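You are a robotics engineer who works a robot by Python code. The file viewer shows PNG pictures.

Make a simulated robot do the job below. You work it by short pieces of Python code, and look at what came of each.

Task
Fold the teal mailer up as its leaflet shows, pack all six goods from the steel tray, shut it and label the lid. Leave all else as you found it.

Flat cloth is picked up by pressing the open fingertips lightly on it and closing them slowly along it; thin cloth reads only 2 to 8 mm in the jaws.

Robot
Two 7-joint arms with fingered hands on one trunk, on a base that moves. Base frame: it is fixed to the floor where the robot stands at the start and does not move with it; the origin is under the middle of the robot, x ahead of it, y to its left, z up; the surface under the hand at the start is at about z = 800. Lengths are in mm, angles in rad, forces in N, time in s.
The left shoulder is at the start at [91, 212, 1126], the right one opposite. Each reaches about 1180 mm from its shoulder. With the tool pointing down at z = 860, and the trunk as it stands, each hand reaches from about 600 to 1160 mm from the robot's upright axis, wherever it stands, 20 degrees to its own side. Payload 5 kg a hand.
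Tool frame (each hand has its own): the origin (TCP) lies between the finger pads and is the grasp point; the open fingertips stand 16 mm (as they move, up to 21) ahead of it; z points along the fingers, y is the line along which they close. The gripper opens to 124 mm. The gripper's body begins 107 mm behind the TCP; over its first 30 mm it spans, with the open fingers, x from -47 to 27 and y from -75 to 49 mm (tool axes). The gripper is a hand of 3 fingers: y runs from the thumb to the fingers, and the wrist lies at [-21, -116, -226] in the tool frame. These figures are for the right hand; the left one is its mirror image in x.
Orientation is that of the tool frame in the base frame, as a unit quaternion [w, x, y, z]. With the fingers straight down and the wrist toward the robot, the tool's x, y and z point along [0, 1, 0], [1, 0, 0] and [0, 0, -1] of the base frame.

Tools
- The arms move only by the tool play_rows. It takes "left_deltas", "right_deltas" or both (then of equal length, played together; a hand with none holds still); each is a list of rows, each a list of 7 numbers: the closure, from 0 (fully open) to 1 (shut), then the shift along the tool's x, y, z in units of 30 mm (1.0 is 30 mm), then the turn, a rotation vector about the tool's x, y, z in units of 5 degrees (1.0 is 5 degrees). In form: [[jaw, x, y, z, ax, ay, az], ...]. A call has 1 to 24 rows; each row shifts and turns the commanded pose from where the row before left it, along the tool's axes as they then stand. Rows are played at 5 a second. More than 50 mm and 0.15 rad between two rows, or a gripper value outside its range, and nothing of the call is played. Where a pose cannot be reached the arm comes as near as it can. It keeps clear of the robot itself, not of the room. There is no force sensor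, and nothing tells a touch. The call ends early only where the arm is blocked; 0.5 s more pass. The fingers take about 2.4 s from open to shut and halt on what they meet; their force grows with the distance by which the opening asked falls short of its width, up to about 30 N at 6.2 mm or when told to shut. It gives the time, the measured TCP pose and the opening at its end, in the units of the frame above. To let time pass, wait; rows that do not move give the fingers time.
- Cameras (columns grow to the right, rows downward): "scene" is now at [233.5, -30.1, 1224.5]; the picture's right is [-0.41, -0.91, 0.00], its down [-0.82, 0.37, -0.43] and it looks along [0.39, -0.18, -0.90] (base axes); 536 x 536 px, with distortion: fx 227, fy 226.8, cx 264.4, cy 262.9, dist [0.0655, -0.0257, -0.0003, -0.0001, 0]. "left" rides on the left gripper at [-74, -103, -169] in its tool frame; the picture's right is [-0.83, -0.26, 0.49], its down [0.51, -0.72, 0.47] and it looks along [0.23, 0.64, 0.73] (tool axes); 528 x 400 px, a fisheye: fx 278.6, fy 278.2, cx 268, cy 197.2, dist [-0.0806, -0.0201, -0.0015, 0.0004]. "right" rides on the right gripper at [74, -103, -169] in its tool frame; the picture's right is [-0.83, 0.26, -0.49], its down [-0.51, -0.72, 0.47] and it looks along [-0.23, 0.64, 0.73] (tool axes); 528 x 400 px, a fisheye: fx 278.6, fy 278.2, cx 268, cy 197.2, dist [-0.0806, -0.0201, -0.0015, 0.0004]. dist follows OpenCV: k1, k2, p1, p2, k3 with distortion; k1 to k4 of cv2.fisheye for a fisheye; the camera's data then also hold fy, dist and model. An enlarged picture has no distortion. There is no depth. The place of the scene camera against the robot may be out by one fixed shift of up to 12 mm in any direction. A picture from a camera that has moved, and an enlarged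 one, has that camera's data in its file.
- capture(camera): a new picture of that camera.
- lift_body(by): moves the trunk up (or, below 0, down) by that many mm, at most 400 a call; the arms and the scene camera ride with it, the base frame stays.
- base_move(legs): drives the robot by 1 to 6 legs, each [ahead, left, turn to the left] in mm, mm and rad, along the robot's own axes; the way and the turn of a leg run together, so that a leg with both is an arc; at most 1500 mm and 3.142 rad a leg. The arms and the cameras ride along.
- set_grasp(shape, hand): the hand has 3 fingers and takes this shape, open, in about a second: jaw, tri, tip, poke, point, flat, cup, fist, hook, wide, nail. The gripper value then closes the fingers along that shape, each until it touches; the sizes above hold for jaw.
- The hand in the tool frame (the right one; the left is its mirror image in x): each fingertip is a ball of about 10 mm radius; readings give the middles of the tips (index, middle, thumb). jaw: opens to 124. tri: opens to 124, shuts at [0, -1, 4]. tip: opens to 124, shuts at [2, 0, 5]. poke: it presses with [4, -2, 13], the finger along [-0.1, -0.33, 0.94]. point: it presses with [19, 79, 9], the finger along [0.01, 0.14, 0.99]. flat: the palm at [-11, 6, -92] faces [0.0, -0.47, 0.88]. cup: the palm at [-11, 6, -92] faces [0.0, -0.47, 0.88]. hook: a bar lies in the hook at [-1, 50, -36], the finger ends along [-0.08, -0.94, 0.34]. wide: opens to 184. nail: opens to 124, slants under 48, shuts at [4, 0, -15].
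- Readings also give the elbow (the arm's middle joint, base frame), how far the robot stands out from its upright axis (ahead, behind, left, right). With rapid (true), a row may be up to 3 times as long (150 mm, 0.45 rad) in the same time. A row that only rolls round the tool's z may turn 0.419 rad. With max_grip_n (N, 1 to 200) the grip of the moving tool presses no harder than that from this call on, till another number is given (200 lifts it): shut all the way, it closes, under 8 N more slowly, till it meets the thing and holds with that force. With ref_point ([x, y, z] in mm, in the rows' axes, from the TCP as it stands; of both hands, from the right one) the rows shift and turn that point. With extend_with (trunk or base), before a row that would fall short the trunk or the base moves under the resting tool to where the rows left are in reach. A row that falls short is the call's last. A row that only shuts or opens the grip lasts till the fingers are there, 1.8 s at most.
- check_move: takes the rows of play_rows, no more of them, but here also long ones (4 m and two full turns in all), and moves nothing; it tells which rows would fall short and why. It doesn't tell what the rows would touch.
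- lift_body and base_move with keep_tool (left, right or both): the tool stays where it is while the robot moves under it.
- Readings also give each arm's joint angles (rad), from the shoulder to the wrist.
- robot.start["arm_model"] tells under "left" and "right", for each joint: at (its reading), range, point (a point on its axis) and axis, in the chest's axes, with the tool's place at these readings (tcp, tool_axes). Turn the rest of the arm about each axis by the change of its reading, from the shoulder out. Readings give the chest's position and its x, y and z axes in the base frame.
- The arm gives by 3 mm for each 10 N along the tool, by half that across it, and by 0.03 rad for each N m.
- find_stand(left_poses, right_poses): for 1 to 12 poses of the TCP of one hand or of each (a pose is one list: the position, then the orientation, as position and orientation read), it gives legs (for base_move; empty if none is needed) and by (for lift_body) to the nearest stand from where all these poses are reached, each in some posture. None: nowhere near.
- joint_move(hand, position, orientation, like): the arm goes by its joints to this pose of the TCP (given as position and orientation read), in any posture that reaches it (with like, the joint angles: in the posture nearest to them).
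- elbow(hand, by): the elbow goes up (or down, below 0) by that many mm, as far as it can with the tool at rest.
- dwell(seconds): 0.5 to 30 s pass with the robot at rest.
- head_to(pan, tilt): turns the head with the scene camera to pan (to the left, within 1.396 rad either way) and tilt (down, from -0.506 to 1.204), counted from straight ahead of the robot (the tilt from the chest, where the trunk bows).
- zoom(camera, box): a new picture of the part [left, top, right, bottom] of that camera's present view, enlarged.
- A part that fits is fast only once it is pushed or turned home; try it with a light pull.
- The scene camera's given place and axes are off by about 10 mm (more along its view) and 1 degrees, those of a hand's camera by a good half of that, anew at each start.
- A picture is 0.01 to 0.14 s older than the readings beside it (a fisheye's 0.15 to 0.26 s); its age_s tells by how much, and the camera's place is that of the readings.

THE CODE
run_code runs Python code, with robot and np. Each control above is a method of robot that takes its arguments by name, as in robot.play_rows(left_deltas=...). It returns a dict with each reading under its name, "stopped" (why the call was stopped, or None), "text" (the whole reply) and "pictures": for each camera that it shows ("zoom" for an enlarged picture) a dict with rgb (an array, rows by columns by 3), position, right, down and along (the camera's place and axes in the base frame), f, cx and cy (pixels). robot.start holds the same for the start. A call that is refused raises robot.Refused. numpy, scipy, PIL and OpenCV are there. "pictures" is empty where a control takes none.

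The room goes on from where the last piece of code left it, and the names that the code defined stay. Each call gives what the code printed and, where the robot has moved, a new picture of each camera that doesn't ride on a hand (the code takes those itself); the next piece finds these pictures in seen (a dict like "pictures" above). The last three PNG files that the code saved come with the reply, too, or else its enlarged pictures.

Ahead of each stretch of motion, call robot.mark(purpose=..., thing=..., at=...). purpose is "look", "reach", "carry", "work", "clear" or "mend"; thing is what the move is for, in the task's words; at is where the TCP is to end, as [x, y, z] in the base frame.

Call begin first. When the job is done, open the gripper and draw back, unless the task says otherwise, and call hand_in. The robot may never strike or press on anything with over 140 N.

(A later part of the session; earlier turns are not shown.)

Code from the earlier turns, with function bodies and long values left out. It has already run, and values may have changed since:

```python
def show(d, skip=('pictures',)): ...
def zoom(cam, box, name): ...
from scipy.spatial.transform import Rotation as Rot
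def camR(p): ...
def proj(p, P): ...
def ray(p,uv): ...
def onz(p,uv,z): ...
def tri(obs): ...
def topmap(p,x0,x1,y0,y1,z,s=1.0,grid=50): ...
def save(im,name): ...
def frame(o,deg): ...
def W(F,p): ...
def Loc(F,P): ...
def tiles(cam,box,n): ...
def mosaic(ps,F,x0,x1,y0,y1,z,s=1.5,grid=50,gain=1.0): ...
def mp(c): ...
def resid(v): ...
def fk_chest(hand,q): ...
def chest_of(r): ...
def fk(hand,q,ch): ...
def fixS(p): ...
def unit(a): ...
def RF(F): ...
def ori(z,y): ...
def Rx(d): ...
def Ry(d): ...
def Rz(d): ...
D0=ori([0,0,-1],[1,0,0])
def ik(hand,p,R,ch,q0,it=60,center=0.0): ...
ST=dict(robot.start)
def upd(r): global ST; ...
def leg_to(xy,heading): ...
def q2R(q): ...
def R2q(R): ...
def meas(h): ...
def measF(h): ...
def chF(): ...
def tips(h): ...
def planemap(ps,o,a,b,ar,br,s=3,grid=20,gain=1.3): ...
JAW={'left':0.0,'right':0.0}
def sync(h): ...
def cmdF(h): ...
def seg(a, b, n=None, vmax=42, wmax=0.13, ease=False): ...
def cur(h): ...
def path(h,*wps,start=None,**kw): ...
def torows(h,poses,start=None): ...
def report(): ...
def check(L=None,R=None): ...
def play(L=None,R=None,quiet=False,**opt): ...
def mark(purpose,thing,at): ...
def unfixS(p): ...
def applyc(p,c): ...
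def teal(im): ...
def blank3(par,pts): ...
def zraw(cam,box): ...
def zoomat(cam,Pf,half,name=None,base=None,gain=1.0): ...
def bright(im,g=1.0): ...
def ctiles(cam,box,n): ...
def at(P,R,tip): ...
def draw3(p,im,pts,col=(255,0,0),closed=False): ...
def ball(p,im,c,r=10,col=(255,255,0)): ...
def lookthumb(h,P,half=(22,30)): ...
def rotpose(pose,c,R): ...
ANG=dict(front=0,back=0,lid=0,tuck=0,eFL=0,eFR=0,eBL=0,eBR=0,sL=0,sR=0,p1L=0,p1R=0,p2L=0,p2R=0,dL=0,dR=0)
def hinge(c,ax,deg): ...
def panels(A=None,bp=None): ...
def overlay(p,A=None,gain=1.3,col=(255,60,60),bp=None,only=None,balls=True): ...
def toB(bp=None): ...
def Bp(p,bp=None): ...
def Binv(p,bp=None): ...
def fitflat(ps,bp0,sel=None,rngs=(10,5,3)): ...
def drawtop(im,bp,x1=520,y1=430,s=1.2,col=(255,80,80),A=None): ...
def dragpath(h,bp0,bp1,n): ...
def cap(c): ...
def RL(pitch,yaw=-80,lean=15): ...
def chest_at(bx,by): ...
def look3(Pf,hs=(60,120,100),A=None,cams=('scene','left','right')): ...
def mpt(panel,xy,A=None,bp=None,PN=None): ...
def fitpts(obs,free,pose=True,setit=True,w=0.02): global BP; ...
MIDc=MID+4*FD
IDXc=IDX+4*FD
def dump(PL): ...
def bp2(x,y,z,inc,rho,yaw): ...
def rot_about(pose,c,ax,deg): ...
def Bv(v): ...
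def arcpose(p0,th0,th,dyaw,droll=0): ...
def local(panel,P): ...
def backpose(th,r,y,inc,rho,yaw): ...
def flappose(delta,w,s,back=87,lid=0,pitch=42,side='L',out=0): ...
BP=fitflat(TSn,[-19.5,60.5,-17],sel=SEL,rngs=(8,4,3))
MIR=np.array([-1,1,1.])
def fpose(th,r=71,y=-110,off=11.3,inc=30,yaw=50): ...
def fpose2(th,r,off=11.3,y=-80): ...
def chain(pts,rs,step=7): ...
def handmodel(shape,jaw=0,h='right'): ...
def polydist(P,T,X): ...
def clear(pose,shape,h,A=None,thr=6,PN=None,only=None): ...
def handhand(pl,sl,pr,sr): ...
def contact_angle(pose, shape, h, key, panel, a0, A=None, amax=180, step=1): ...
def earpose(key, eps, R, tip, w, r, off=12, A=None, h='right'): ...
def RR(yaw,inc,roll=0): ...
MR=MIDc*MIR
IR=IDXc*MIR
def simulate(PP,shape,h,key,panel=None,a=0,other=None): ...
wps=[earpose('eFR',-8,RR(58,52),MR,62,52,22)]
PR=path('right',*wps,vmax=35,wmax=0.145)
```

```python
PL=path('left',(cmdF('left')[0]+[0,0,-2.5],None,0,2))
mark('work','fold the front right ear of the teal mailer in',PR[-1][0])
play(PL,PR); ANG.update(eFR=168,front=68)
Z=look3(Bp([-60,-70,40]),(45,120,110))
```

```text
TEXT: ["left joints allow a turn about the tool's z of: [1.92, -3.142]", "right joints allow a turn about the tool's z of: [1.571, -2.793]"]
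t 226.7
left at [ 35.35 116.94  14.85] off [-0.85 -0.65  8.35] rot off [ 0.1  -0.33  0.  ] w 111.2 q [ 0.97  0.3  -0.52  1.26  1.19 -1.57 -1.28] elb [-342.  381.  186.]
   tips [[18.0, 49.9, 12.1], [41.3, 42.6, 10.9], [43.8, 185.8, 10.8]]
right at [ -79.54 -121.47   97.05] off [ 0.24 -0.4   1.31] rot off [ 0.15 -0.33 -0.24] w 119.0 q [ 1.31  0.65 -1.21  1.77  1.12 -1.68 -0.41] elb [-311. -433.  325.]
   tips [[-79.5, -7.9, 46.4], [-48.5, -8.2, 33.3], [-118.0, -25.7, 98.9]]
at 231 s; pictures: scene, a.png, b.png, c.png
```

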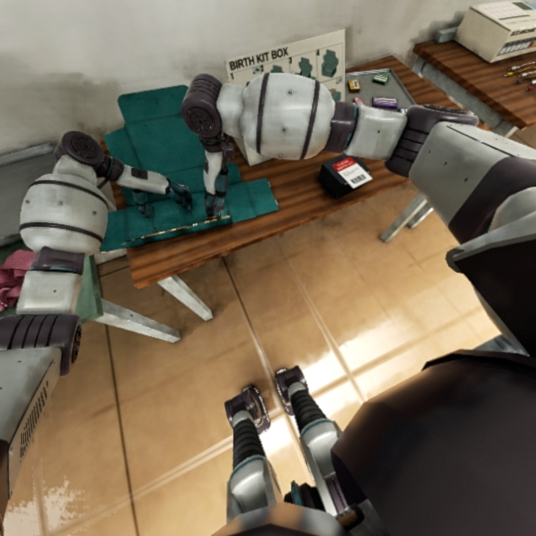

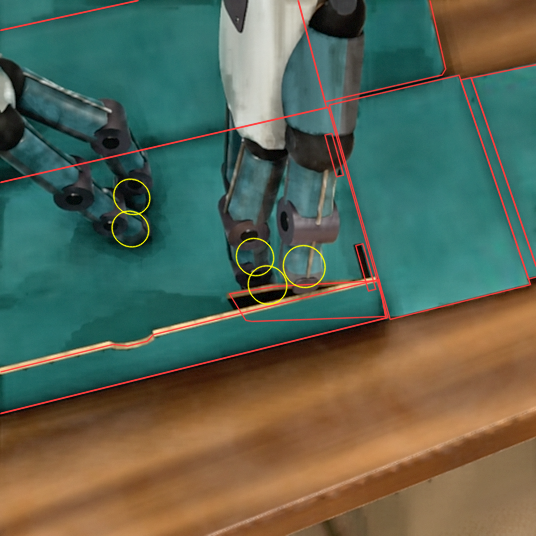

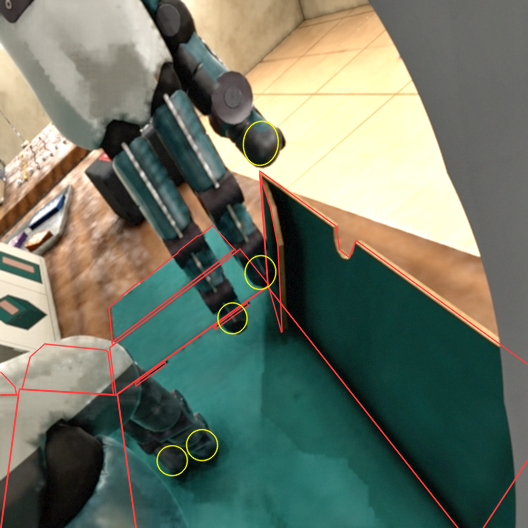

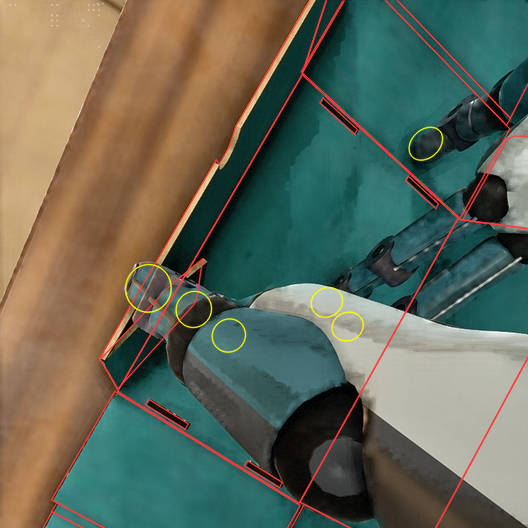

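```python
ANG.update(eFR=85,front=78)
P1=path('right',earpose('eFR',176,RR(90,67),IR,60,35,A=dict(front=63)),earpose('eFR',150,RR(90,66),IR,62,42,A=dict(front=72)),earpose('eFR',120,RR(90,62),IR,62,55,A=dict(front=76)),earpose('eFR',92,RR(90,56),IR,66,72),
        (at(Bp([15,-185,85]),RR(90,46,5),IR),RR(90,46,5),0),vmax=36,wmax=0.145)
wps=[(at(Bp([85,-232,48]),RR(88,30,15),IR),RR(88,30,15),0),earpose('eBR',0,RR(86,22,22),IR,100,50,19),earpose('eBR',0,RR(86,22,22),IR,62,50,19)]
for e,ic,w,r in ((15,22,62,50),(40,25,62,48),(65,29,62,44)): wps.append(earpose('eBR',e,RR(86,ic,25),IR,w,r))
for e,ic,w,r,ba in ((88,33,62,58,46),(112,38,62,55,44),(135,43,62,52,41),(156,47,62,50,38),(174,50,62,48,34)): wps.append(earpose('eBR',e,RR(86,ic,28),MR,w,r,A=dict(back=ba)))
P2=path('right',*wps,start=P1[-1],vmax=35,wmax=0.145)
for ps in P1: print(Binv(ps[0]+ps[1]@IR).round(),clear(ps,'flat','right'))
ANG['back']=47; simulate(P2[:11],'flat','right','eBR',other=(cur('left'),'jaw'))
ANG['back']=38; simulate(P2[11:],'flat','right','eBR',a=60,other=(cur('left'),'jaw')); ANG['back']=47
t=check(None,P1+P2); print(len(P1),len(P2))
```

```text
[-82. -66.  39.] {'idx-front': -2.5}
[-55. -77.  53.] {}
[-45. -91.  60.] {}
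[ -36. -104.   68.] {}
[ -31. -135.   84.] {'idx-eFR': -5.3}
[ -15. -151.   84.] {}
[  -0. -168.   85.] {}
[  15. -185.   85.] {}
[  65. -186.   71.] 0 {} 163
[  82. -197.   64.] 0 {} 176
[ 100. -208.   57.] 0 {} 192
[ 117. -221.   49.] 0 {} 209
[ 139. -217.   40.] 0 {} 213
[ 160. -214.   31.] 0 {'mid-leaflet': 12.0, 'cam-disp': 1.7} 218
[ 160. -195.   31.] 0 {'mid-leaflet': 18.4} 200
[ 160. -176.   31.] 0 {'idx-eBR': 0.3} 183
[ 142. -177.   48.] 17 {'idx-eBR': 0.8} 177
[ 122. -170.   64.] 40 {'idx-eBR': 0.0} 162
[ 105. -152.   74.] 68 {'mid-eBR': 0.6, 'idx-eBR': 3.3} 141
[  91. -145.   79.] 82 {'mid-eBR': 0.5} 133
[  77. -139.   84.] 89 {'mid-eBR': 1.0} 124
[  78. -113.   83.] 111 {'mid-eBR': 0.9} 99
[ 86. -90.  74.] 134 {'mid-eBR': 0.8} 75
[ 98. -73.  59.] 157 {'mid-eBR': 1.1} 60
[110. -65.  42.] 178 {'mid-eBR': 0.9} 57
every row is in reach
right fingertips at the last pose, as now bent (base frame): [[624.0, -113.0, 842.0], [657.0, -120.0, 848.0], [561.0, -120.0, 863.0]]
8 17
at 233 s; pictures: scene
```

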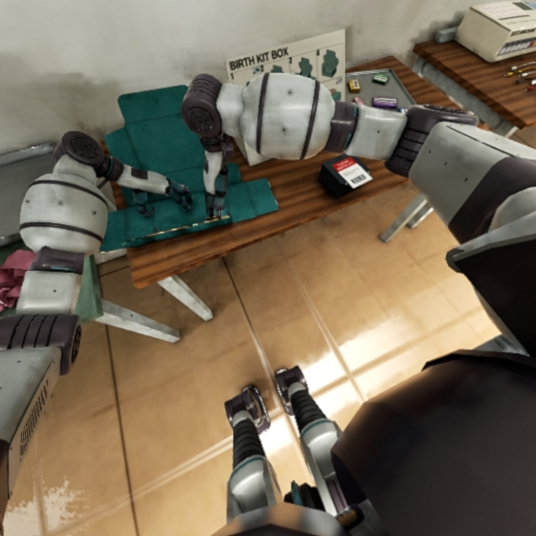

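```python
P1=path('right',earpose('eFR',176,RR(90,67),IR,60,35,A=dict(front=63)),earpose('eFR',150,RR(90,66),IR,62,42,A=dict(front=72)),earpose('eFR',120,RR(90,62),IR,62,55,A=dict(front=76)),earpose('eFR',98,RR(90,57),IR,66,70),
        (at(Bp([-5,-125,108]),RR(90,52,3),IR),RR(90,52,3),0),(at(Bp([30,-185,92]),RR(89,44,7),IR),RR(89,44,7),0),vmax=38,wmax=0.145)
wps=[(at(Bp([85,-226,52]),RR(87,34,12),IR),RR(87,34,12),0),earpose('eBR',0,RR(85,29,16),IR,96,50,21),earpose('eBR',0,RR(85,28,17),IR,63,50,21)]
for e,ic,w,r,ro in ((15,27,63,50,20),(40,27,62,48,23),(65,30,62,44,25)): wps.append(earpose('eBR',e,RR(86,ic,ro),IR,w,r))
for e,ic,w,r,ba in ((88,33,62,58,46),(112,38,62,55,44),(135,43,62,52,41),(156,47,62,50,38),(174,50,62,48,34)): wps.append(earpose('eBR',e,RR(86,ic,28),MR,w,r,A=dict(back=ba)))
P2=path('right',*wps,start=P1[-1],vmax=35,wmax=0.145)
for ps in P1[3:]: print(Binv(ps[0]+ps[1]@IR).round(),clear(ps,'flat','right'))
simulate(P2[:10],'flat','right','eBR',other=(cur('left'),'jaw'))
t=check(None,P1+P2); print(len(P1),len(P2))
bad=[c for ps in P2 for k,c in clear(ps,'flat','right',only=None).items() if ('leaflet' in k and c<8) or ('disp' in k and c<3)]
if t.startswith('every') and not bad:
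    mark('work','fold the front right ear of the teal mailer in',P1[0][0]); play(None,P1,quiet=True)
    mark('work','fold the back right ear of the teal mailer in',P2[-1][0])
    play(None,P2); ANG.update(eBR=170,back=36)
    Z=look3(Bp([50,-90,40]),(45,120,110))
```

```text
[ -30. -128.   82.] {'idx-eFR': -5.4}
[  -5. -125.  108.] {}
[   7. -145.  103.] {}
[  18. -165.   97.] {}
[  30. -185.   92.] {}
[  80. -188.   74.] 0 {} 169
[  99. -202.   63.] 0 {} 186
[ 117. -216.   51.] 0 {} 205
[ 140. -214.   38.] 0 {} 208
[ 163. -211.   25.] 0 {'mid-leaflet': 10.6} 215
[ 163. -178.   25.] 0 {'idx-eBR': 0.7} 185
[ 143. -179.   45.] 18 {'idx-eBR': 1.2} 177
[ 123. -170.   63.] 40 {'idx-eBR': 0.0} 162
[ 105. -152.   74.] 67 {'mid-eBR': 0.0, 'idx-eBR': 2.2} 141
[  91. -146.   79.] 80 {'mid-eBR': 0.2} 133
every row is in reach
right fingertips at the last pose, as now bent (base frame): [[624.0, -112.0, 843.0], [657.0, -120.0, 848.0], [561.0, -120.0, 863.0]]
8 15
TEXT: ["right joints allow a turn about the tool's z of: [2.443, -2.443]"]
TEXT: ["right joints allow a turn about the tool's z of: [4.363, -3.142]"]
t 241.2
left at [ 35.61 117.12  14.85] off [-0.59 -0.47  8.35] rot off [ 0.1  -0.34 -0.11] w 110.8 q [ 0.98  0.3  -0.52  1.26  1.2  -1.57 -1.28] elb [-341.  380.  187.]
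   tips [[18.2, 50.1, 12.1], [41.5, 43.0, 11.3], [43.7, 185.8, 12.4]]
right at [  50.12 -157.24   58.05] off [-1.75 -1.91  0.64] rot off [ 0.16 -0.08 -0.08] w 119.0 q [ 1.08  0.74 -0.99  1.74  0.76 -1.14 -0.57] elb [-376. -470.  276.]
   tips [[68.2, -36.2, 40.3], [101.2, -32.9, 47.1], [9.5, -62.4, 61.5]]
at 245 s; pictures: scene, a.png, b.png, c.png
```

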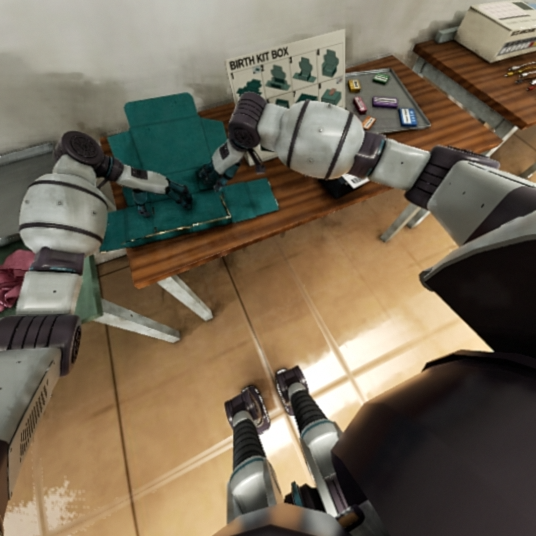

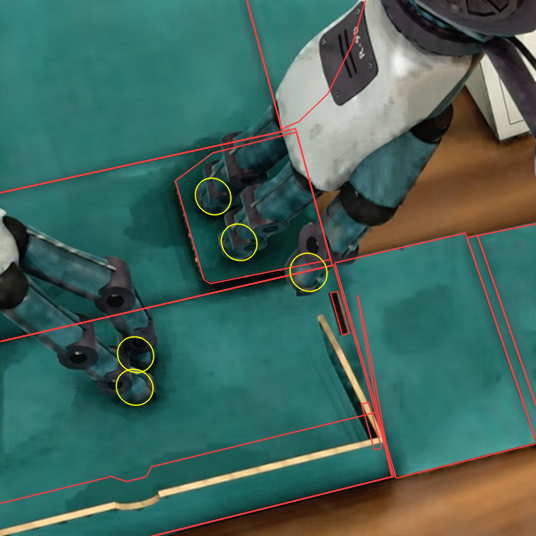

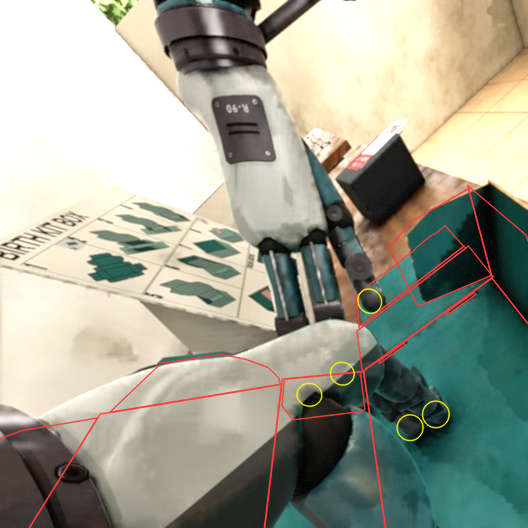

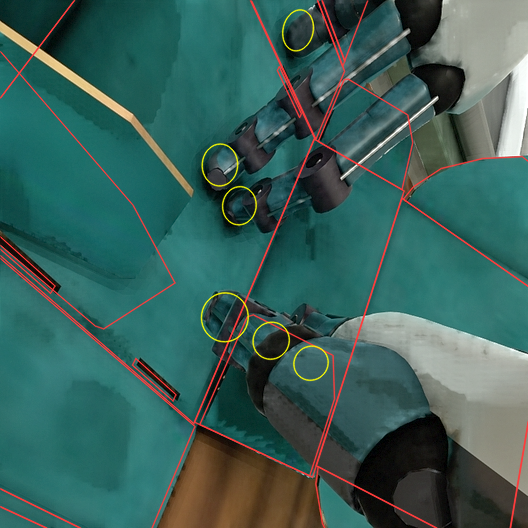

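```python
z,z2,z3=Z
fitpts([(z,'front',(-162.3,-125),(381,438)),(z,'front',(-162.3,-10),(160,492)),(z,'eFR',(-144.5,-202),(323,316)),(z2,'front',(-162.3,-125),(491,182)),(z2,'eFR',(-144.5,-202),(408,257)),(z2,'eFR',(-87.5,-202),(420,297)),(z3,'eFR',(-144.5,-202),(192,192)),(z3,'eFR',(-156,-176.5),(134,115))],['front','eFR'],pose=False)
```

```text
pose [ 4.79 49.32 -7.88] {'front': 68.3, 'eFR': 100.7} res [ 1.7  1.2  1.6  6.2 16.3  4.1  0.9  2.4]
at 245 s; pictures: none, as the robot has not moved
```

```python
ANG.update(eBR=101,eFR=101,back=39,front=68,lid=-6)
Rhf=RR(80,68,18)
PR=path('right',earpose('eBR',150,RR(86,50,27),MR,62,50,A=dict(back=38)),earpose('eBR',122,RR(85,56,24),MR,64,48,22),(at(Bp([35,-55,70]),RR(83,62,21),MR),RR(83,62,21),0),(at(Bp([12,-22,40]),Rhf,MR),Rhf,0),(at(Bp([10,-18,14]),Rhf,MR),Rhf,0,2),(at(Bp([10,-18,3]),Rhf,MR),Rhf,0,2),vmax=30)
pl=cmdF('left')[0]
eL0=earpose('eFL',-8,RR(-58,52),MIDc,62,52,24)
Rm=Rot.from_matrix(np.stack([cur('left')[1],eL0[1]])).mean().as_matrix()
PL=path('left',(pl+[-5,15,45],None,0,2),(Bp([-40,170,135]),Rm,0),(eL0[0]+[10,-15,35],eL0[1],0),eL0,vmax=42)
n=max(len(PL),len(PR)); print(len(PL),len(PR))
for i in range(n):
    a=PL[min(i,len(PL)-1)]; b=PR[min(i,len(PR)-1)]
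    print(clear(a,'jaw','left'),clear(b,'flat','right'),round(handhand(a,'jaw',b,'flat')))
print(clear(PL[-1],'flat','left'),Binv(PR[-1][0]+PR[-1][1]@IR))
t=check(PL,PR)
```

```text
12 12
{} {'mid-eBR': -7.0, 'idx-eBR': -1.3} 70
{} {'mid-eBR': -7.5, 'idx-eBR': -2.6} 90
{} {'mid-eBR': -9.0, 'idx-eBR': 0.1} 126
{} {'mid-eBR': 4.8} 130
{} {} 137
{} {} 147
{} {} 155
{} {} 161
{} {} 181
{} {'mid-base': 5.0} 205
{} {'mid-base': -0.5, 'mid-table': 2.5, 'idx-base': 2.1, 'idx-table': 5.1} 232
{} {'mid-base': -6.0, 'mid-table': -3.0, 'idx-base': -3.4, 'idx-table': -0.4} 243
{} [-23.53 -17.99   5.64]
every row is in reach
left fingertips at the last pose, as now bent (base frame): [[509.0, 275.0, 841.0], [532.0, 275.0, 839.0], [499.0, 399.0, 900.0]]
right fingertips at the last pose, as now bent (base frame): [[554.0, -21.0, 812.0], [583.0, -39.0, 808.0], [500.0, -11.0, 851.0]]
at 247 s; pictures: scene
```

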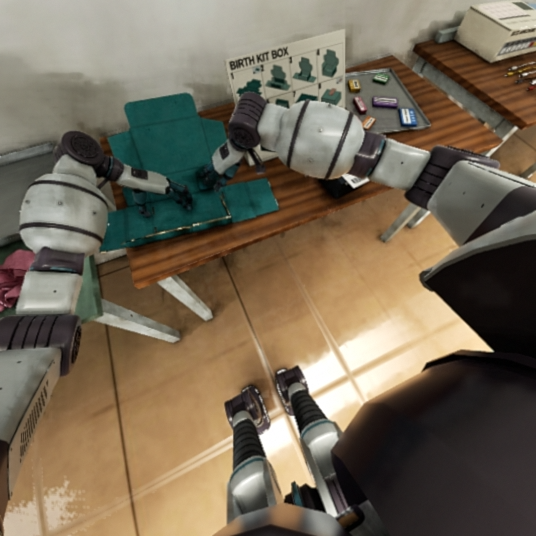

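```python
PL=[cur('left')]*2+PL
PR[-1]=(PR[-1][0]+[0,0,-1.5],PR[-1][1],0)
mark('reach','front left ear of the teal mailer',PL[-1][0])
play(PL,PR,quiet=True); r=upd(robot.set_grasp(shape='flat',hand='left')); JAW['left']=0; report(); print(ST['right_fingertips'])
Z=look3(Bp([20,20,40]),(75,150,150))
```

```text
TEXT: ["left joints allow a turn about the tool's z of: [2.967, -3.316]", "right joints allow a turn about the tool's z of: [2.967, -3.142]"]
left at [-168.84  362.08   70.55] off [-1.64 -0.62 -0.48] rot off [0.16 0.06 0.  ] w 0.2 q [ 0.59  0.83 -0.37  2.01  1.04 -1.67 -0.53] elb [-524.  600.  219.]
   tips [[-137.6, 254.1, 45.3], [-104.8, 256.4, 36.1], [-189.7, 263.9, 95.1]]
right at [-57.44 -75.78  59.65] off [ 0.46 -1.78  2.53] rot off [ 0.95 -0.64 -0.34] w 119.0 q [ 1.14  0.56 -1.13  1.84  0.68 -1.64 -0.19] elb [-331. -398.  259.]
   tips [[-21.5, 32.6, 12.3], [12.3, 29.6, 10.6], [-76.8, 25.2, 50.5]]
[[16.0, 118.8, -30.2], [-14.8, 132.3, -25.4], [51.6, 68.3, -57.7]]
at 252 s; pictures: scene, a.png, b.png, c.png
```

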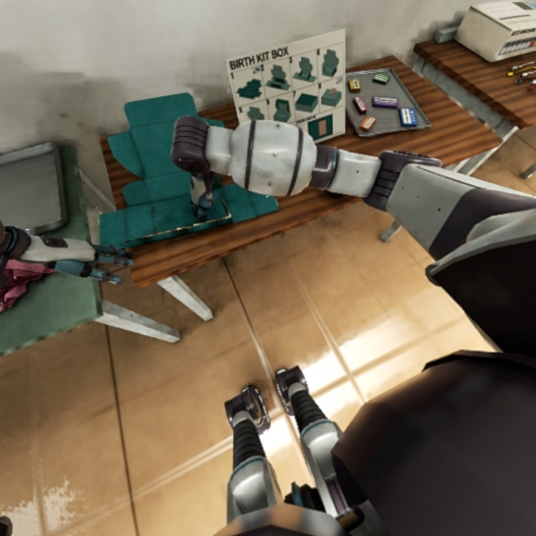

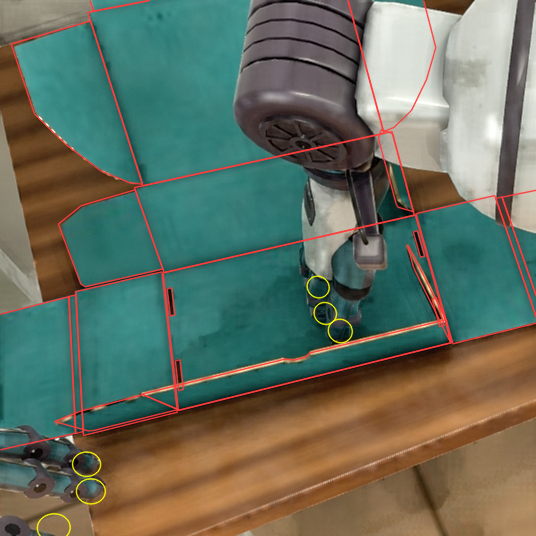

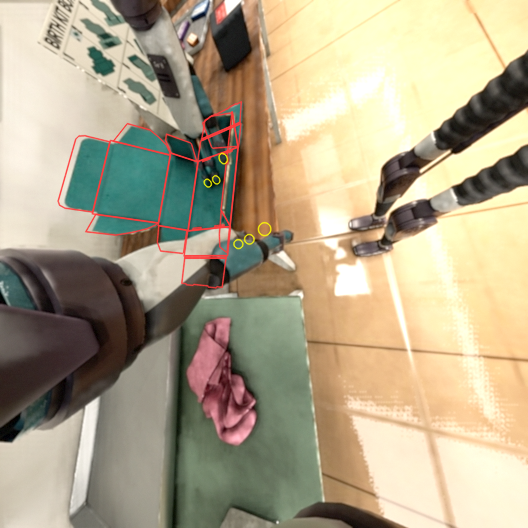

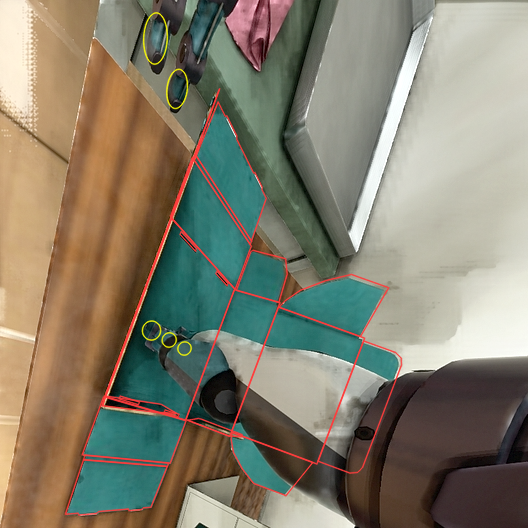

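```python
def RLf(yaw,inc,roll=0): return RR(-yaw,inc,roll)
wps=[]
for e,yw,ic,w,r in ((0,60,55,62,46),(28,65,58,62,42),(56,70,60,62,38),(84,76,63,62,33)): wps.append(earpose('eFL',e,RLf(yw,ic),MIDc,w,r))
for e,yw,ic,w,r,fa in ((112,81,65,62,36,68),(135,85,66,62,33,67),(158,88,67,62,31,65)): wps.append(earpose('eFL',e,RLf(yw,ic),IDXc,w,r,A=dict(front=fa)))
P1=path('left',*wps,vmax=35,wmax=0.145)
ANG['front']=67; simulate(P1,'flat','left','eFL',other=(cur('right'),'flat')); ANG['front']=68
P2=path('left',earpose('eFL',135,RLf(89,65),IDXc,63,45),earpose('eFL',108,RLf(89,60),IDXc,66,62),(at(Bp([-12,118,114]),RLf(89,53,3),IDXc),RLf(89,53,3),0),(at(Bp([30,185,96]),RLf(87,44,8),IDXc),RLf(87,44,8),0),start=P1[-1],vmax=38,wmax=0.145)
wps=[(at(Bp([88,228,50]),RLf(82,34,14),IDXc),RLf(82,34,14),0),earpose('eBL',0,RLf(78,29,17),IDXc,98,56,21),earpose('eBL',0,RLf(78,28,17),IDXc,64,56,21)]
for e,ic,w,r,ro in ((15,27,63,54,20),(40,27,62,48,23),(65,30,62,42,25)): wps.append(earpose('eBL',e,RLf(80,ic,ro),IDXc,w,r))
for e,ic,w,r,ba in ((88,33,62,54,39),(112,38,62,50,39),(135,43,62,48,38),(158,48,62,46,37)): wps.append(earpose('eBL',e,RLf(82,ic,28),MIDc,w,r,A=dict(back=ba)))
P3=path('left',*wps,start=P2[-1],vmax=35,wmax=0.145)
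ANG['eFL']=95
for ps in P2: print(Binv(ps[0]+ps[1]@IDXc).round(),clear(ps,'flat','left'))
simulate(P3,'flat','left','eBL',other=(cur('right'),'flat'))
check(P1); check(P1[::2]+P2[::2]+P3)
```

```text
[-109.  187.   38.] 2 {'mid-eFL': 0.5} 199
[-94. 186.  42.] 16 {'mid-eFL': 0.9} 196
[-80. 185.  46.] 29 {'mid-eFL': 0.5} 194
[-67. 177.  49.] 43 {'mid-eFL': 0.1} 186
[-54. 170.  52.] 57 {'mid-eFL': 0.8} 178
[-46. 156.  53.] 71 {'mid-eFL': 0.3, 'idx-eFL': 5.8} 164
[-37. 143.  53.] 85 {'mid-eFL': 1.1, 'idx-eFL': 2.0} 151
[-22. 127.  49.] 102 {'mid-eFL': 5.7, 'idx-eFL': 0.8} 134
[ -6. 112.  44.] 112 {'idx-eFL': 0.3} 119
[-15.  87.  38.] 135 {'idx-eFL': 0.0} 92
[-32.  67.  30.] 159 {'idx-eFL': 0.1} 72
[-49.  89.  62.] {}
[-43. 116.  82.] {'idx-eFL': -8.4}
[-12. 118. 114.] {}
[  2. 140. 108.] {}
[ 16. 162. 102.] {}
[ 30. 185.  96.] {}
[ 82. 191.  77.] 0 {} 215
[102. 205.  64.] 0 {} 229
[121. 221.  50.] 0 {} 245
[146. 219.  36.] 0 {} 248
[171. 217.  22.] 0 {} 255
[171. 183.  22.] 1 {'idx-eBL': 1.0} 226
[152. 182.  43.] 18 {'idx-eBL': 0.4} 219
[131. 173.  61.] 40 {'idx-eBL': 0.0} 206
[114. 155.  74.] 36 {'mid-eBL': 1.2} 186
[ 84. 139.  82.] 32 {} 167
[ 81. 113.  80.] 28 {} 142
[87. 90. 71.] 24 {} 119
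[97. 72. 55.] 20 {} 102
every row is in reach
left fingertips at the last pose, as now bent (base frame): [[563.0, 89.0, 847.0], [587.0, 70.0, 835.0], [527.0, 121.0, 903.0]]
every row is in reach
left fingertips at the last pose, as now bent (base frame): [[681.0, 42.0, 850.0], [706.0, 22.0, 857.0], [632.0, 93.0, 869.0]]
at 252 s; pictures: scene
```

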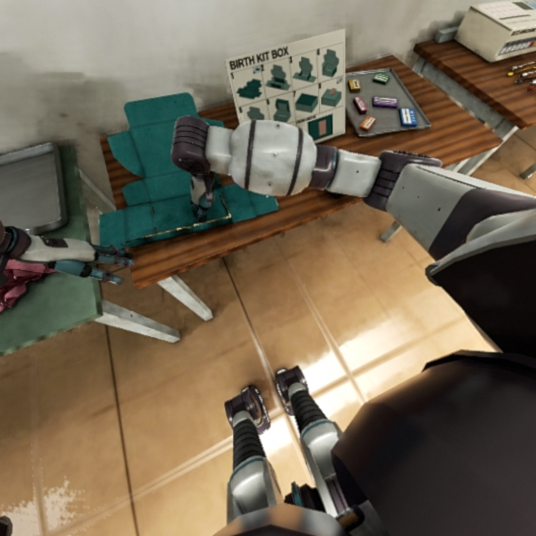

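```python
PR=path('right',(cmdF('right')[0]+[0,0,-3],None,0,2))
mark('work','fold the front left ear of the teal mailer in',P1[-1][0]); play(P1+P2,PR,quiet=True)
mark('work','fold the back left ear of the teal mailer in',P3[-1][0]); play(P3); ANG.update(eBL=158,back=37)
Z=look3(Bp([20,100,40]),(50,120,110))
```

```text
TEXT: ["left joints allow a turn about the tool's z of: [2.094, -5.061]", "right joints allow a turn about the tool's z of: [2.967, -3.142]"]
TEXT: ["left joints allow a turn about the tool's z of: [2.967, -3.142]"]
t 260.1
left at [ 87.22 243.21  62.85] off [-0.07  0.76  0.89] rot off [-0.11  0.06  0.09] w 118.8 q [ 0.91  0.58 -0.62  1.61  0.87 -1.22 -1.09] elb [-394.  498.  208.]
   tips [[76.7, 120.7, 53.7], [109.1, 110.4, 59.0], [26.6, 159.4, 72.4]]
right at [-56.49 -74.04  57.45] off [ 1.41 -0.04  3.33] rot off [ 1.64 -1.17 -0.32] w 119.0 q [ 1.14  0.56 -1.13  1.83  0.68 -1.62 -0.19] elb [-332. -397.  257.]
   tips [[-20.1, 34.9, 11.7], [14.2, 29.9, 9.1], [-74.4, 28.2, 49.5]]
at 260 s; pictures: scene, a.png, b.png, c.png
```

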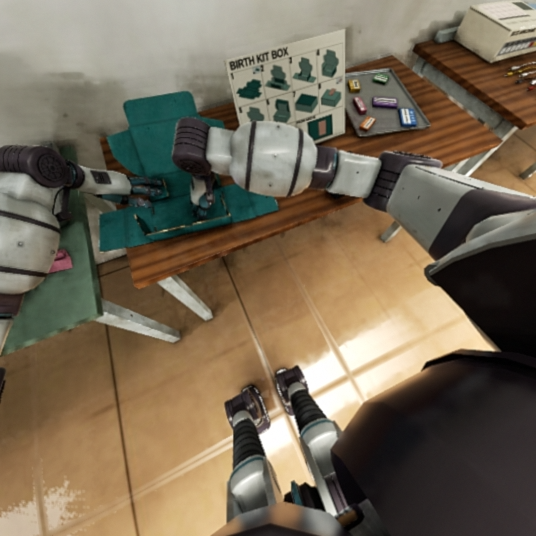

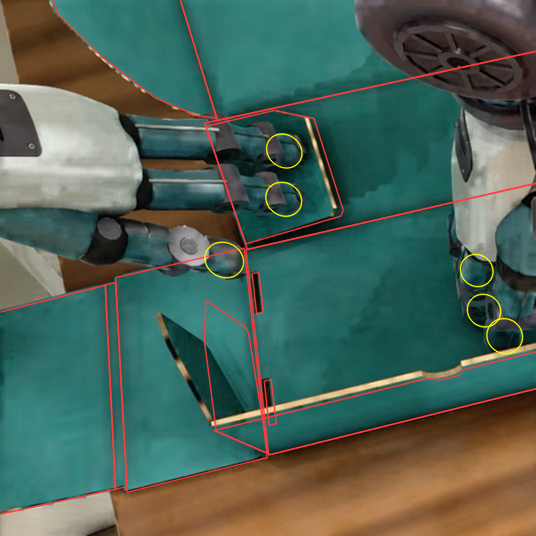

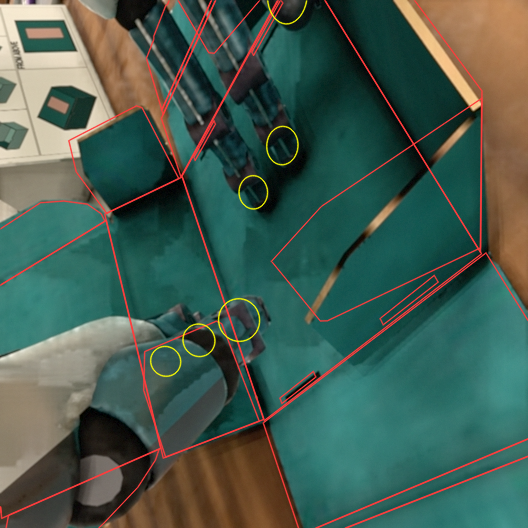

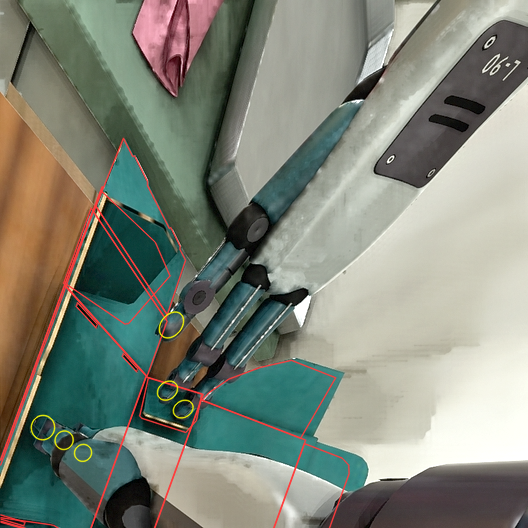

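```python
z,z2,z3=Z
fitpts([(z,'front',(-162.3,125),(213,421)),(z,'front',(-162.3,10),(422,373)),(z,'eFL',(-144.5,202),(163,314)),(z2,'front',(-162.3,125),(480,103)),(z2,'eFL',(-144.5,202),(309,322)),(z2,'eFL',(-156,176.5),(347,259)),(z3,'eFL',(-144.5,202),(166,229)),(z3,'front',(-162.3,125),(102,194)),
 (z,'eBL',(144.5,202),(308,118)),(z,'eBL',(87.5,202),(337,211)),(z,'lid',(161.5,117),(216,119)),(z3,'lid',(161.5,117),(203,399))],['front','eFL','eBL','back'],pose=False)
```

```text
pose [ 4.79 49.32 -7.88] {'front': 69.8, 'eFL': 70.7, 'eBL': 153.9, 'back': 38.5} res [ 2.5  2.2  7.5  2.8  2.3  1.3 13.7  2.9  0.5  0.4  0.4  1.6]
at 260 s; pictures: none, as the robot has not moved
```

```python
P1=path('left',earpose('eBL',171,RLf(82,51,28),MIDc,62,46,A=dict(back=35))+(2,))
mark('work','fold the back left ear of the teal mailer in',P1[-1][0]); play(P1,quiet=True)
upd(robot.dwell(seconds=3))
ANG.update(eBL=166,back=37)
z=zoomat('scene',Bp([90,90,40]),30); save(overlay(z),'a.png')
ANG.update(eBL=97,back=38)
P2=path('left',earpose('eBL',140,RLf(82,50,26),MIDc,62,48,A=dict(back=37)),earpose('eBL',112,RLf(80,53,20),MIDc,66,52,16),(at(Bp([52,122,122]),RLf(76,56,12),MIDc),RLf(76,56,12),0),(at(Bp([0,182,108]),RLf(72,60,4),MIDc),RLf(72,60,4),0),earpose('eFL',52,RLf(70,60),MIDc,62,48),vmax=36,wmax=0.145)
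for ps in P2: print(Binv(ps[0]+ps[1]@MIDc).round(),Binv(ps[0]+ps[1]@IDXc).round(),clear(ps,'flat','left'))
```

```text
TEXT: ["left joints allow a turn about the tool's z of: [2.967, -2.967]"]
[90. 85. 68.] [57. 90. 64.] {'mid-eBL': -3.9, 'idx-eBL': 3.3}
[ 85. 100.  77.] [ 52. 104.  74.] {'mid-eBL': -8.4, 'idx-eBL': -0.2}
[ 81. 115.  85.] [ 47. 118.  85.] {'mid-eBL': -8.4, 'idx-eBL': 1.7}
[ 67. 118. 104.] [ 33. 120. 106.] {'mid-eBL': 4.7}
[ 52. 122. 122.] [ 19. 122. 127.] {}
[ 35. 142. 117.] [  2. 141. 124.] {}
[ 18. 162. 113.] [-15. 160. 121.] {}
[ -0. 182. 108.] [-32. 179. 118.] {}
[-20. 179.  92.] [-51. 176. 102.] {}
[-39. 176.  76.] [-71. 172.  87.] {}
[-59. 173.  59.] [-90. 169.  71.] {}
at 264 s; pictures: scene, a.png
```

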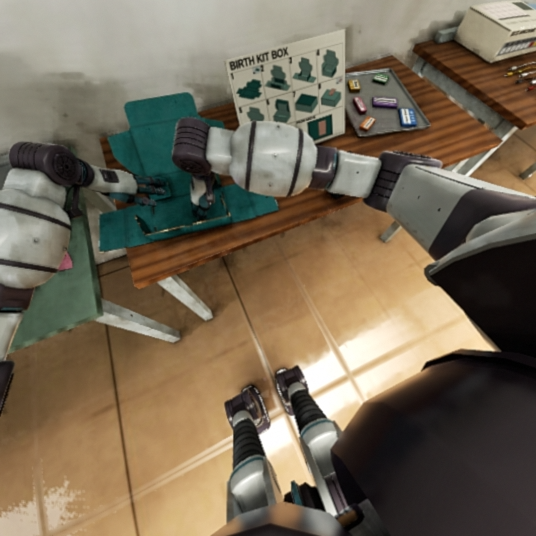

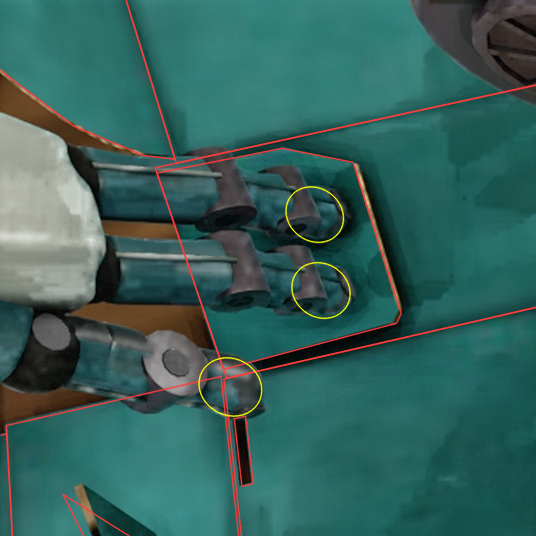

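```python
wps=[earpose('eFL',80,RLf(75,63),MIDc,62,36)]
for e,yw,ic,w,r,fa in ((112,81,65,62,36,69),(135,85,66,62,33,68),(156,88,67,62,31,66),(171,89,67,62,30,64)): wps.append(earpose('eFL',e,RLf(yw,ic),IDXc,w,r,A=dict(front=fa)))
P3=path('left',*wps,start=P2[-1],vmax=32,wmax=0.145)
t=check(P2+P3)
mark('mend','fold the front left ear of the teal mailer in',P3[-1][0])
play(P2+P3); upd(robot.dwell(seconds=3)); ANG.update(eFL=166,front=66)
Z=look3(Bp([10,100,40]),(45,120,110))
```

```text
every row is in reach
left fingertips at the last pose, as now bent (base frame): [[545.0, 79.0, 843.0], [572.0, 63.0, 830.0], [521.0, 112.0, 895.0]]
TEXT: ["left joints allow a turn about the tool's z of: [2.443, -2.618]"]
t 268.2
left at [-32.46 234.06  92.15] off [-0.97 -0.62  0.61] rot off [ 0.03 -0.22  0.05] w 0.2 q [ 1.16  0.58 -0.96  1.68  0.97 -1.79 -0.84] elb [-325.  492.  272.]
   tips [[-61.6, 124.0, 39.3], [-31.9, 116.6, 27.9], [-93.8, 150.3, 93.6]]
right at [-56.94 -74.28  57.45] off [ 0.96 -0.28  3.33] rot off [ 1.56 -1.   -0.22] w 119.0 q [ 1.14  0.57 -1.12  1.84  0.68 -1.63 -0.19] elb [-331. -395.  260.]
   tips [[-20.9, 34.6, 11.4], [13.4, 29.7, 8.8], [-75.0, 27.9, 49.4]]
at 271 s; pictures: scene, a.png, b.png, c.png
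```

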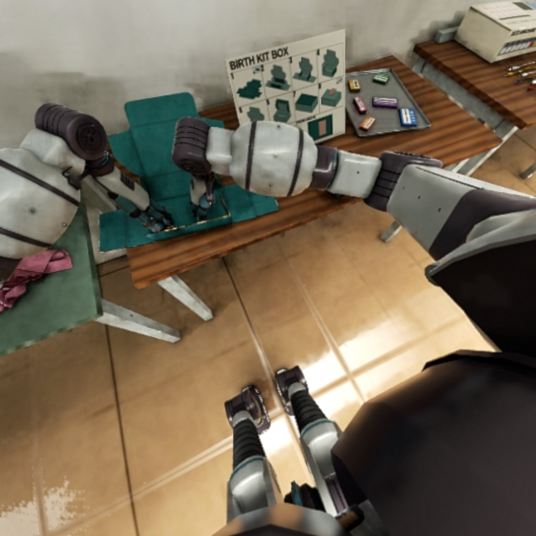

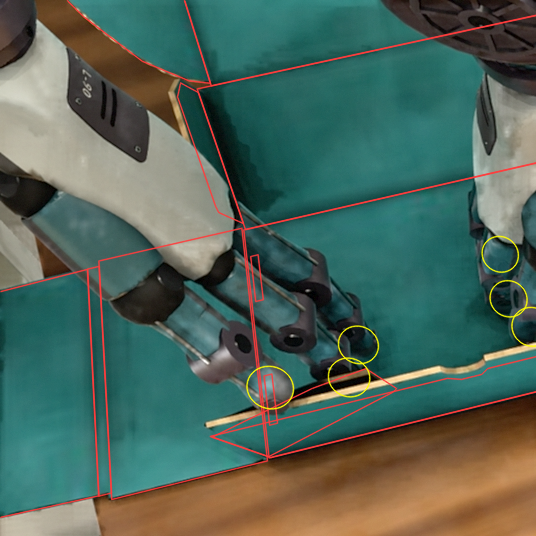

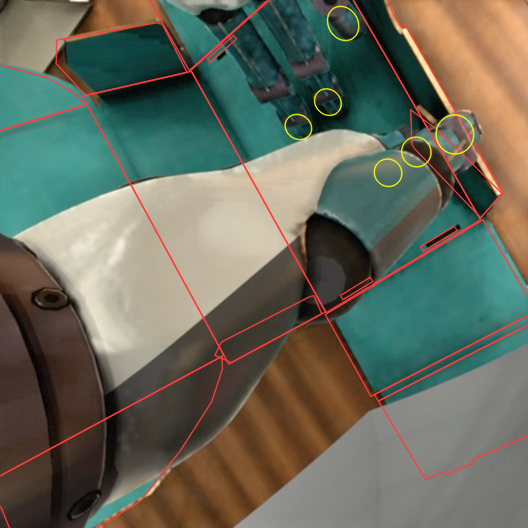

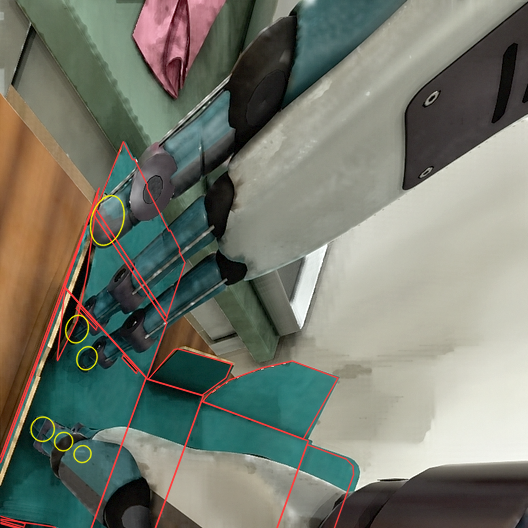

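```python
ANG.update(eFL=93,eBL=92,front=70,back=38)
def sidepose(sig,rad,x,off,R,tip,sg=1):
    t=np.radians(sig); return (at(Bp([x,sg*(127+rad*np.cos(t)+off*np.sin(t)),rad*np.sin(t)-off*np.cos(t)]),R,tip),R,0)
P1=path('left',earpose('eFL',140,RLf(86,64),IDXc,63,42),earpose('eFL',112,RLf(80,60),IDXc,66,60),(at(Bp([-30,112,116]),RLf(72,55),IDXc),RLf(72,55),0),(at(Bp([-75,185,112]),RLf(52,45),IDXc),RLf(52,45),0),vmax=38,wmax=0.145)
Rs=RLf(16,30)
P2=path('left',(at(Bp([-122,246,45]),RLf(28,34),IDXc),RLf(28,34),0),sidepose(0,122,-112,22,Rs,IDXc),sidepose(0,122,-58,32,Rs,IDXc),start=P1[-1],vmax=34,wmax=0.145)
wps=[sidepose(s,122-min(s,60)*0.3,-58+min(s,45)*0.35,off,RLf(16+s*0.1,30),IDXc) for s,off in ((3,20),(14,18),(28,15),(43,13),(58,12),(73,12),(88,12))]
P3=path('left',*wps,start=P2[-1],vmax=34)
for ps in P1+P2: print(Binv(ps[0]+ps[1]@IDXc).round(),(ps[0]+ps[1]@MIDc).round(),clear(ps,'flat','left'))
a=0
for ps in P3:
    a=contact_angle(ps,'flat','left','sL','inL',a); print(Binv(ps[0]+ps[1]@IDXc).round(),a,clear(ps,'flat','left',dict(sL=a)),round(handhand(ps,'flat',cur('right'),'flat')))
t=check(P1+P2+P3); print(len(P1),len(P2),len(P3))
```

```text
[-49.  84.  56.] [ -2. 131.  44.] {}
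[-40. 111.  79.] [ 11. 159.  67.] {'idx-eFL': -3.8}
[-35. 111.  97.] [ 17. 160.  86.] {'idx-eFL': 5.8}
[-30. 112. 116.] [ 22. 162. 105.] {}
[-44. 134. 114.] [ 11. 189. 104.] {}
[-59. 159. 113.] [ -0. 218. 103.] {}
[-75. 185. 112.] [-13. 250. 102.] {}
[-85. 198.  95.] [-21. 267.  86.] {}
[-96. 213.  78.] [-31. 286.  70.] {}
[-108.  229.   62.] [-42. 306.  54.] {}
[-122.  246.   45.] [-55. 328.  37.] {}
[-118.  247.   23.] [-52. 330.  15.] {}
[-115.  248.    0.] [-50. 332.  -7.] {}
[-112.  249.  -22.] [-49. 334. -29.] {}
[-85. 249. -27.] [-22. 331. -34.] {}
[-58. 249. -32.] [  5. 327. -39.] {'mid-inL': 1.1, 'idx-inL': 5.2, 'th-table': 2.2}
[-57. 249. -14.] 7 {'mid-inL': 1.2, 'idx-inL': 2.6} 240
[-53. 246.  11.] 18 {'mid-inL': 4.1, 'idx-inL': 0.8} 236
[-48. 234.  40.] 32 {'idx-inL': 0.7} 228
[-43. 216.  65.] 46 {'idx-inL': 1.3} 215
[-42. 193.  82.] 58 {'idx-inL': 0.0} 199
[-42. 169.  96.] 73 {'idx-inL': 0.0} 183
[-42. 143. 104.] 88 {'idx-inL': 0.0} 161
every row is in reach
left fingertips at the last pose, as now bent (base frame): [[604.0, 136.0, 908.0], [635.0, 147.0, 901.0], [545.0, 150.0, 937.0]]
7 9 7
at 271 s; pictures: scene
```

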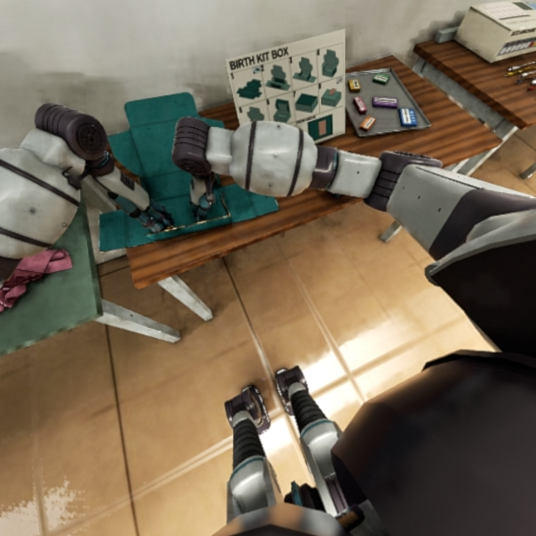

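```python
report()
print(len(P1),len(P2),len(P3))
print(ANG, BP)
```

```text
left at [-30.78 235.08  91.75] off [0.72 0.39 0.21] rot off [-0.12 -0.09  0.35] w 0.2 q [ 1.16  0.57 -0.96  1.67  0.97 -1.79 -0.84] elb [-325.  492.  272.]
   tips [[-58.9, 125.0, 41.0], [-29.7, 117.5, 27.8], [-91.6, 151.0, 93.6]]
right at [-56.61 -73.97  57.45] off [1.28 0.03 3.33] rot off [ 1.53 -1.07 -0.08] w 119.0 q [ 1.14  0.57 -1.12  1.84  0.68 -1.62 -0.19] elb [-331. -395.  260.]
   tips [[-20.8, 35.0, 11.4], [13.5, 30.1, 8.8], [-74.9, 28.1, 49.4]]
7 9 7
{'front': 70, 'back': 38, 'lid': -6, 'tuck': 0, 'eFL': 93, 'eFR': 101, 'eBL': 92, 'eBR': 101, 'sL': 0, 'sR': 0, 'p1L': 0, 'p1R': 0, 'p2L': 0, 'p2R': 0, 'dL': 31, 'dR': 0} [ 4.79 49.32 -7.88]
at 271 s; pictures: none, as the robot has not moved
```

```python
for P in (P1,P2,P3):
    print([np.round(p[0]).tolist() for p in P])
check(P1+P2+P3)
mark('reach','left side wall of the mailer',P2[-1][0])
play(P1+P2,quiet=True)
report()
zs=look3(Bp([-30,170,20]),(120,160,160))
```

```text
[[-9.0, 254.0, 106.0], [-8.0, 284.0, 120.0], [-12.0, 286.0, 133.0], [-16.0, 287.0, 146.0], [-42.0, 311.0, 138.0], [-68.0, 335.0, 129.0], [-94.0, 359.0, 121.0]]
[[-114.0, 368.0, 98.0], [-134.0, 377.0, 75.0], [-154.0, 386.0, 53.0], [-174.0, 395.0, 30.0], [-176.0, 389.0, 5.0], [-177.0, 382.0, -21.0], [-178.0, 375.0, -46.0], [-152.0, 372.0, -51.0], [-125.0, 368.0, -56.0]]
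[[-124.0, 368.0, -37.0], [-119.0, 366.0, -13.0], [-114.0, 357.0, 16.0], [-110.0, 341.0, 41.0], [-110.0, 320.0, 59.0], [-111.0, 299.0, 72.0], [-113.0, 276.0, 80.0]]
every row is in reach
left fingertips at the last pose, as now bent (base frame): [[604.0, 136.0, 908.0], [635.0, 147.0, 901.0], [545.0, 150.0, 937.0]]
TEXT: ["left joints allow a turn about the tool's z of: [3.316, -3.142]"]
left at [-123.24  367.26  -56.55] off [ 1.74 -0.62 -0.72] rot off [-0.12 -0.01  0.32] w 0.2 q [ 0.31  0.86 -0.34  1.91  0.75 -0.94  0.08] elb [-616.  610.  207.]
   tips [[-19.6, 304.7, -31.3], [2.9, 328.7, -37.6], [-78.3, 292.3, -0.5]]
right at [-56.49 -74.04  57.25] off [ 1.41 -0.04  3.13] rot off [ 1.44 -0.94 -0.4 ] w 119.0 q [ 1.14  0.56 -1.13  1.83  0.68 -1.63 -0.19] elb [-331. -395.  260.]
   tips [[-20.1, 34.7, 11.0], [14.1, 31.1, 10.1], [-74.2, 28.2, 49.1]]
at 275 s; pictures: scene, a.png, b.png, c.png
```

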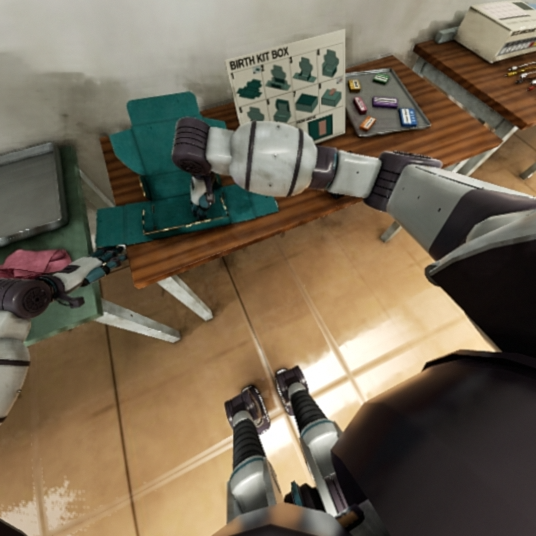

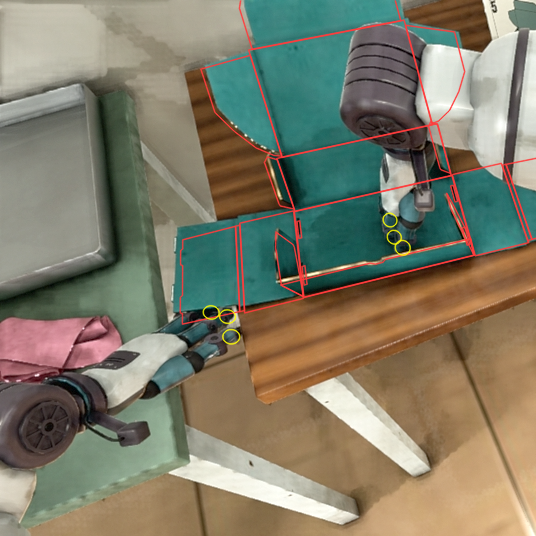

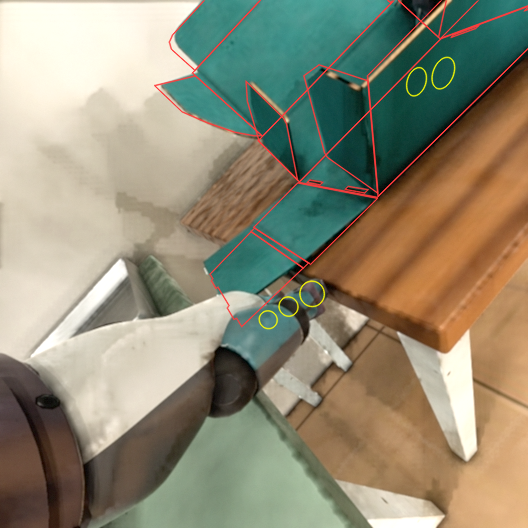

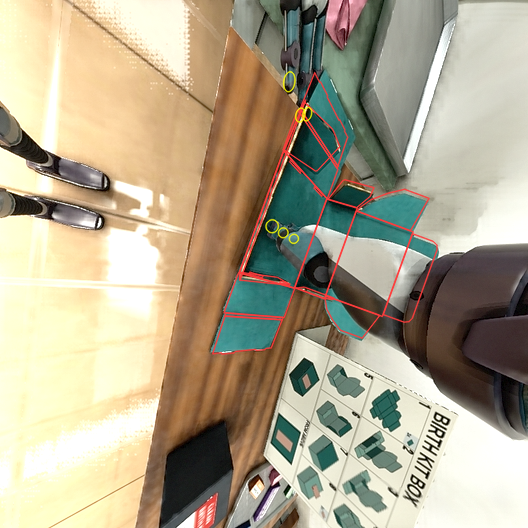

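```python
zs=look3(Bp([-40,250,0]),(90,90,90))
print(clear(measF('left')+(0,) if len(measF('left'))==2 else measF('left'),'flat','left',thr=25))
```

```text
{'mid-inL': 0.4, 'mid-green': 13.2, 'idx-inL': 4.3, 'idx-table': 19.0, 'th-sL': 24.2, 'th-inL': 24.9, 'th-table': 1.9, 'palm-green': 10.1}
at 275 s; pictures: a.png, b.png, c.png
```

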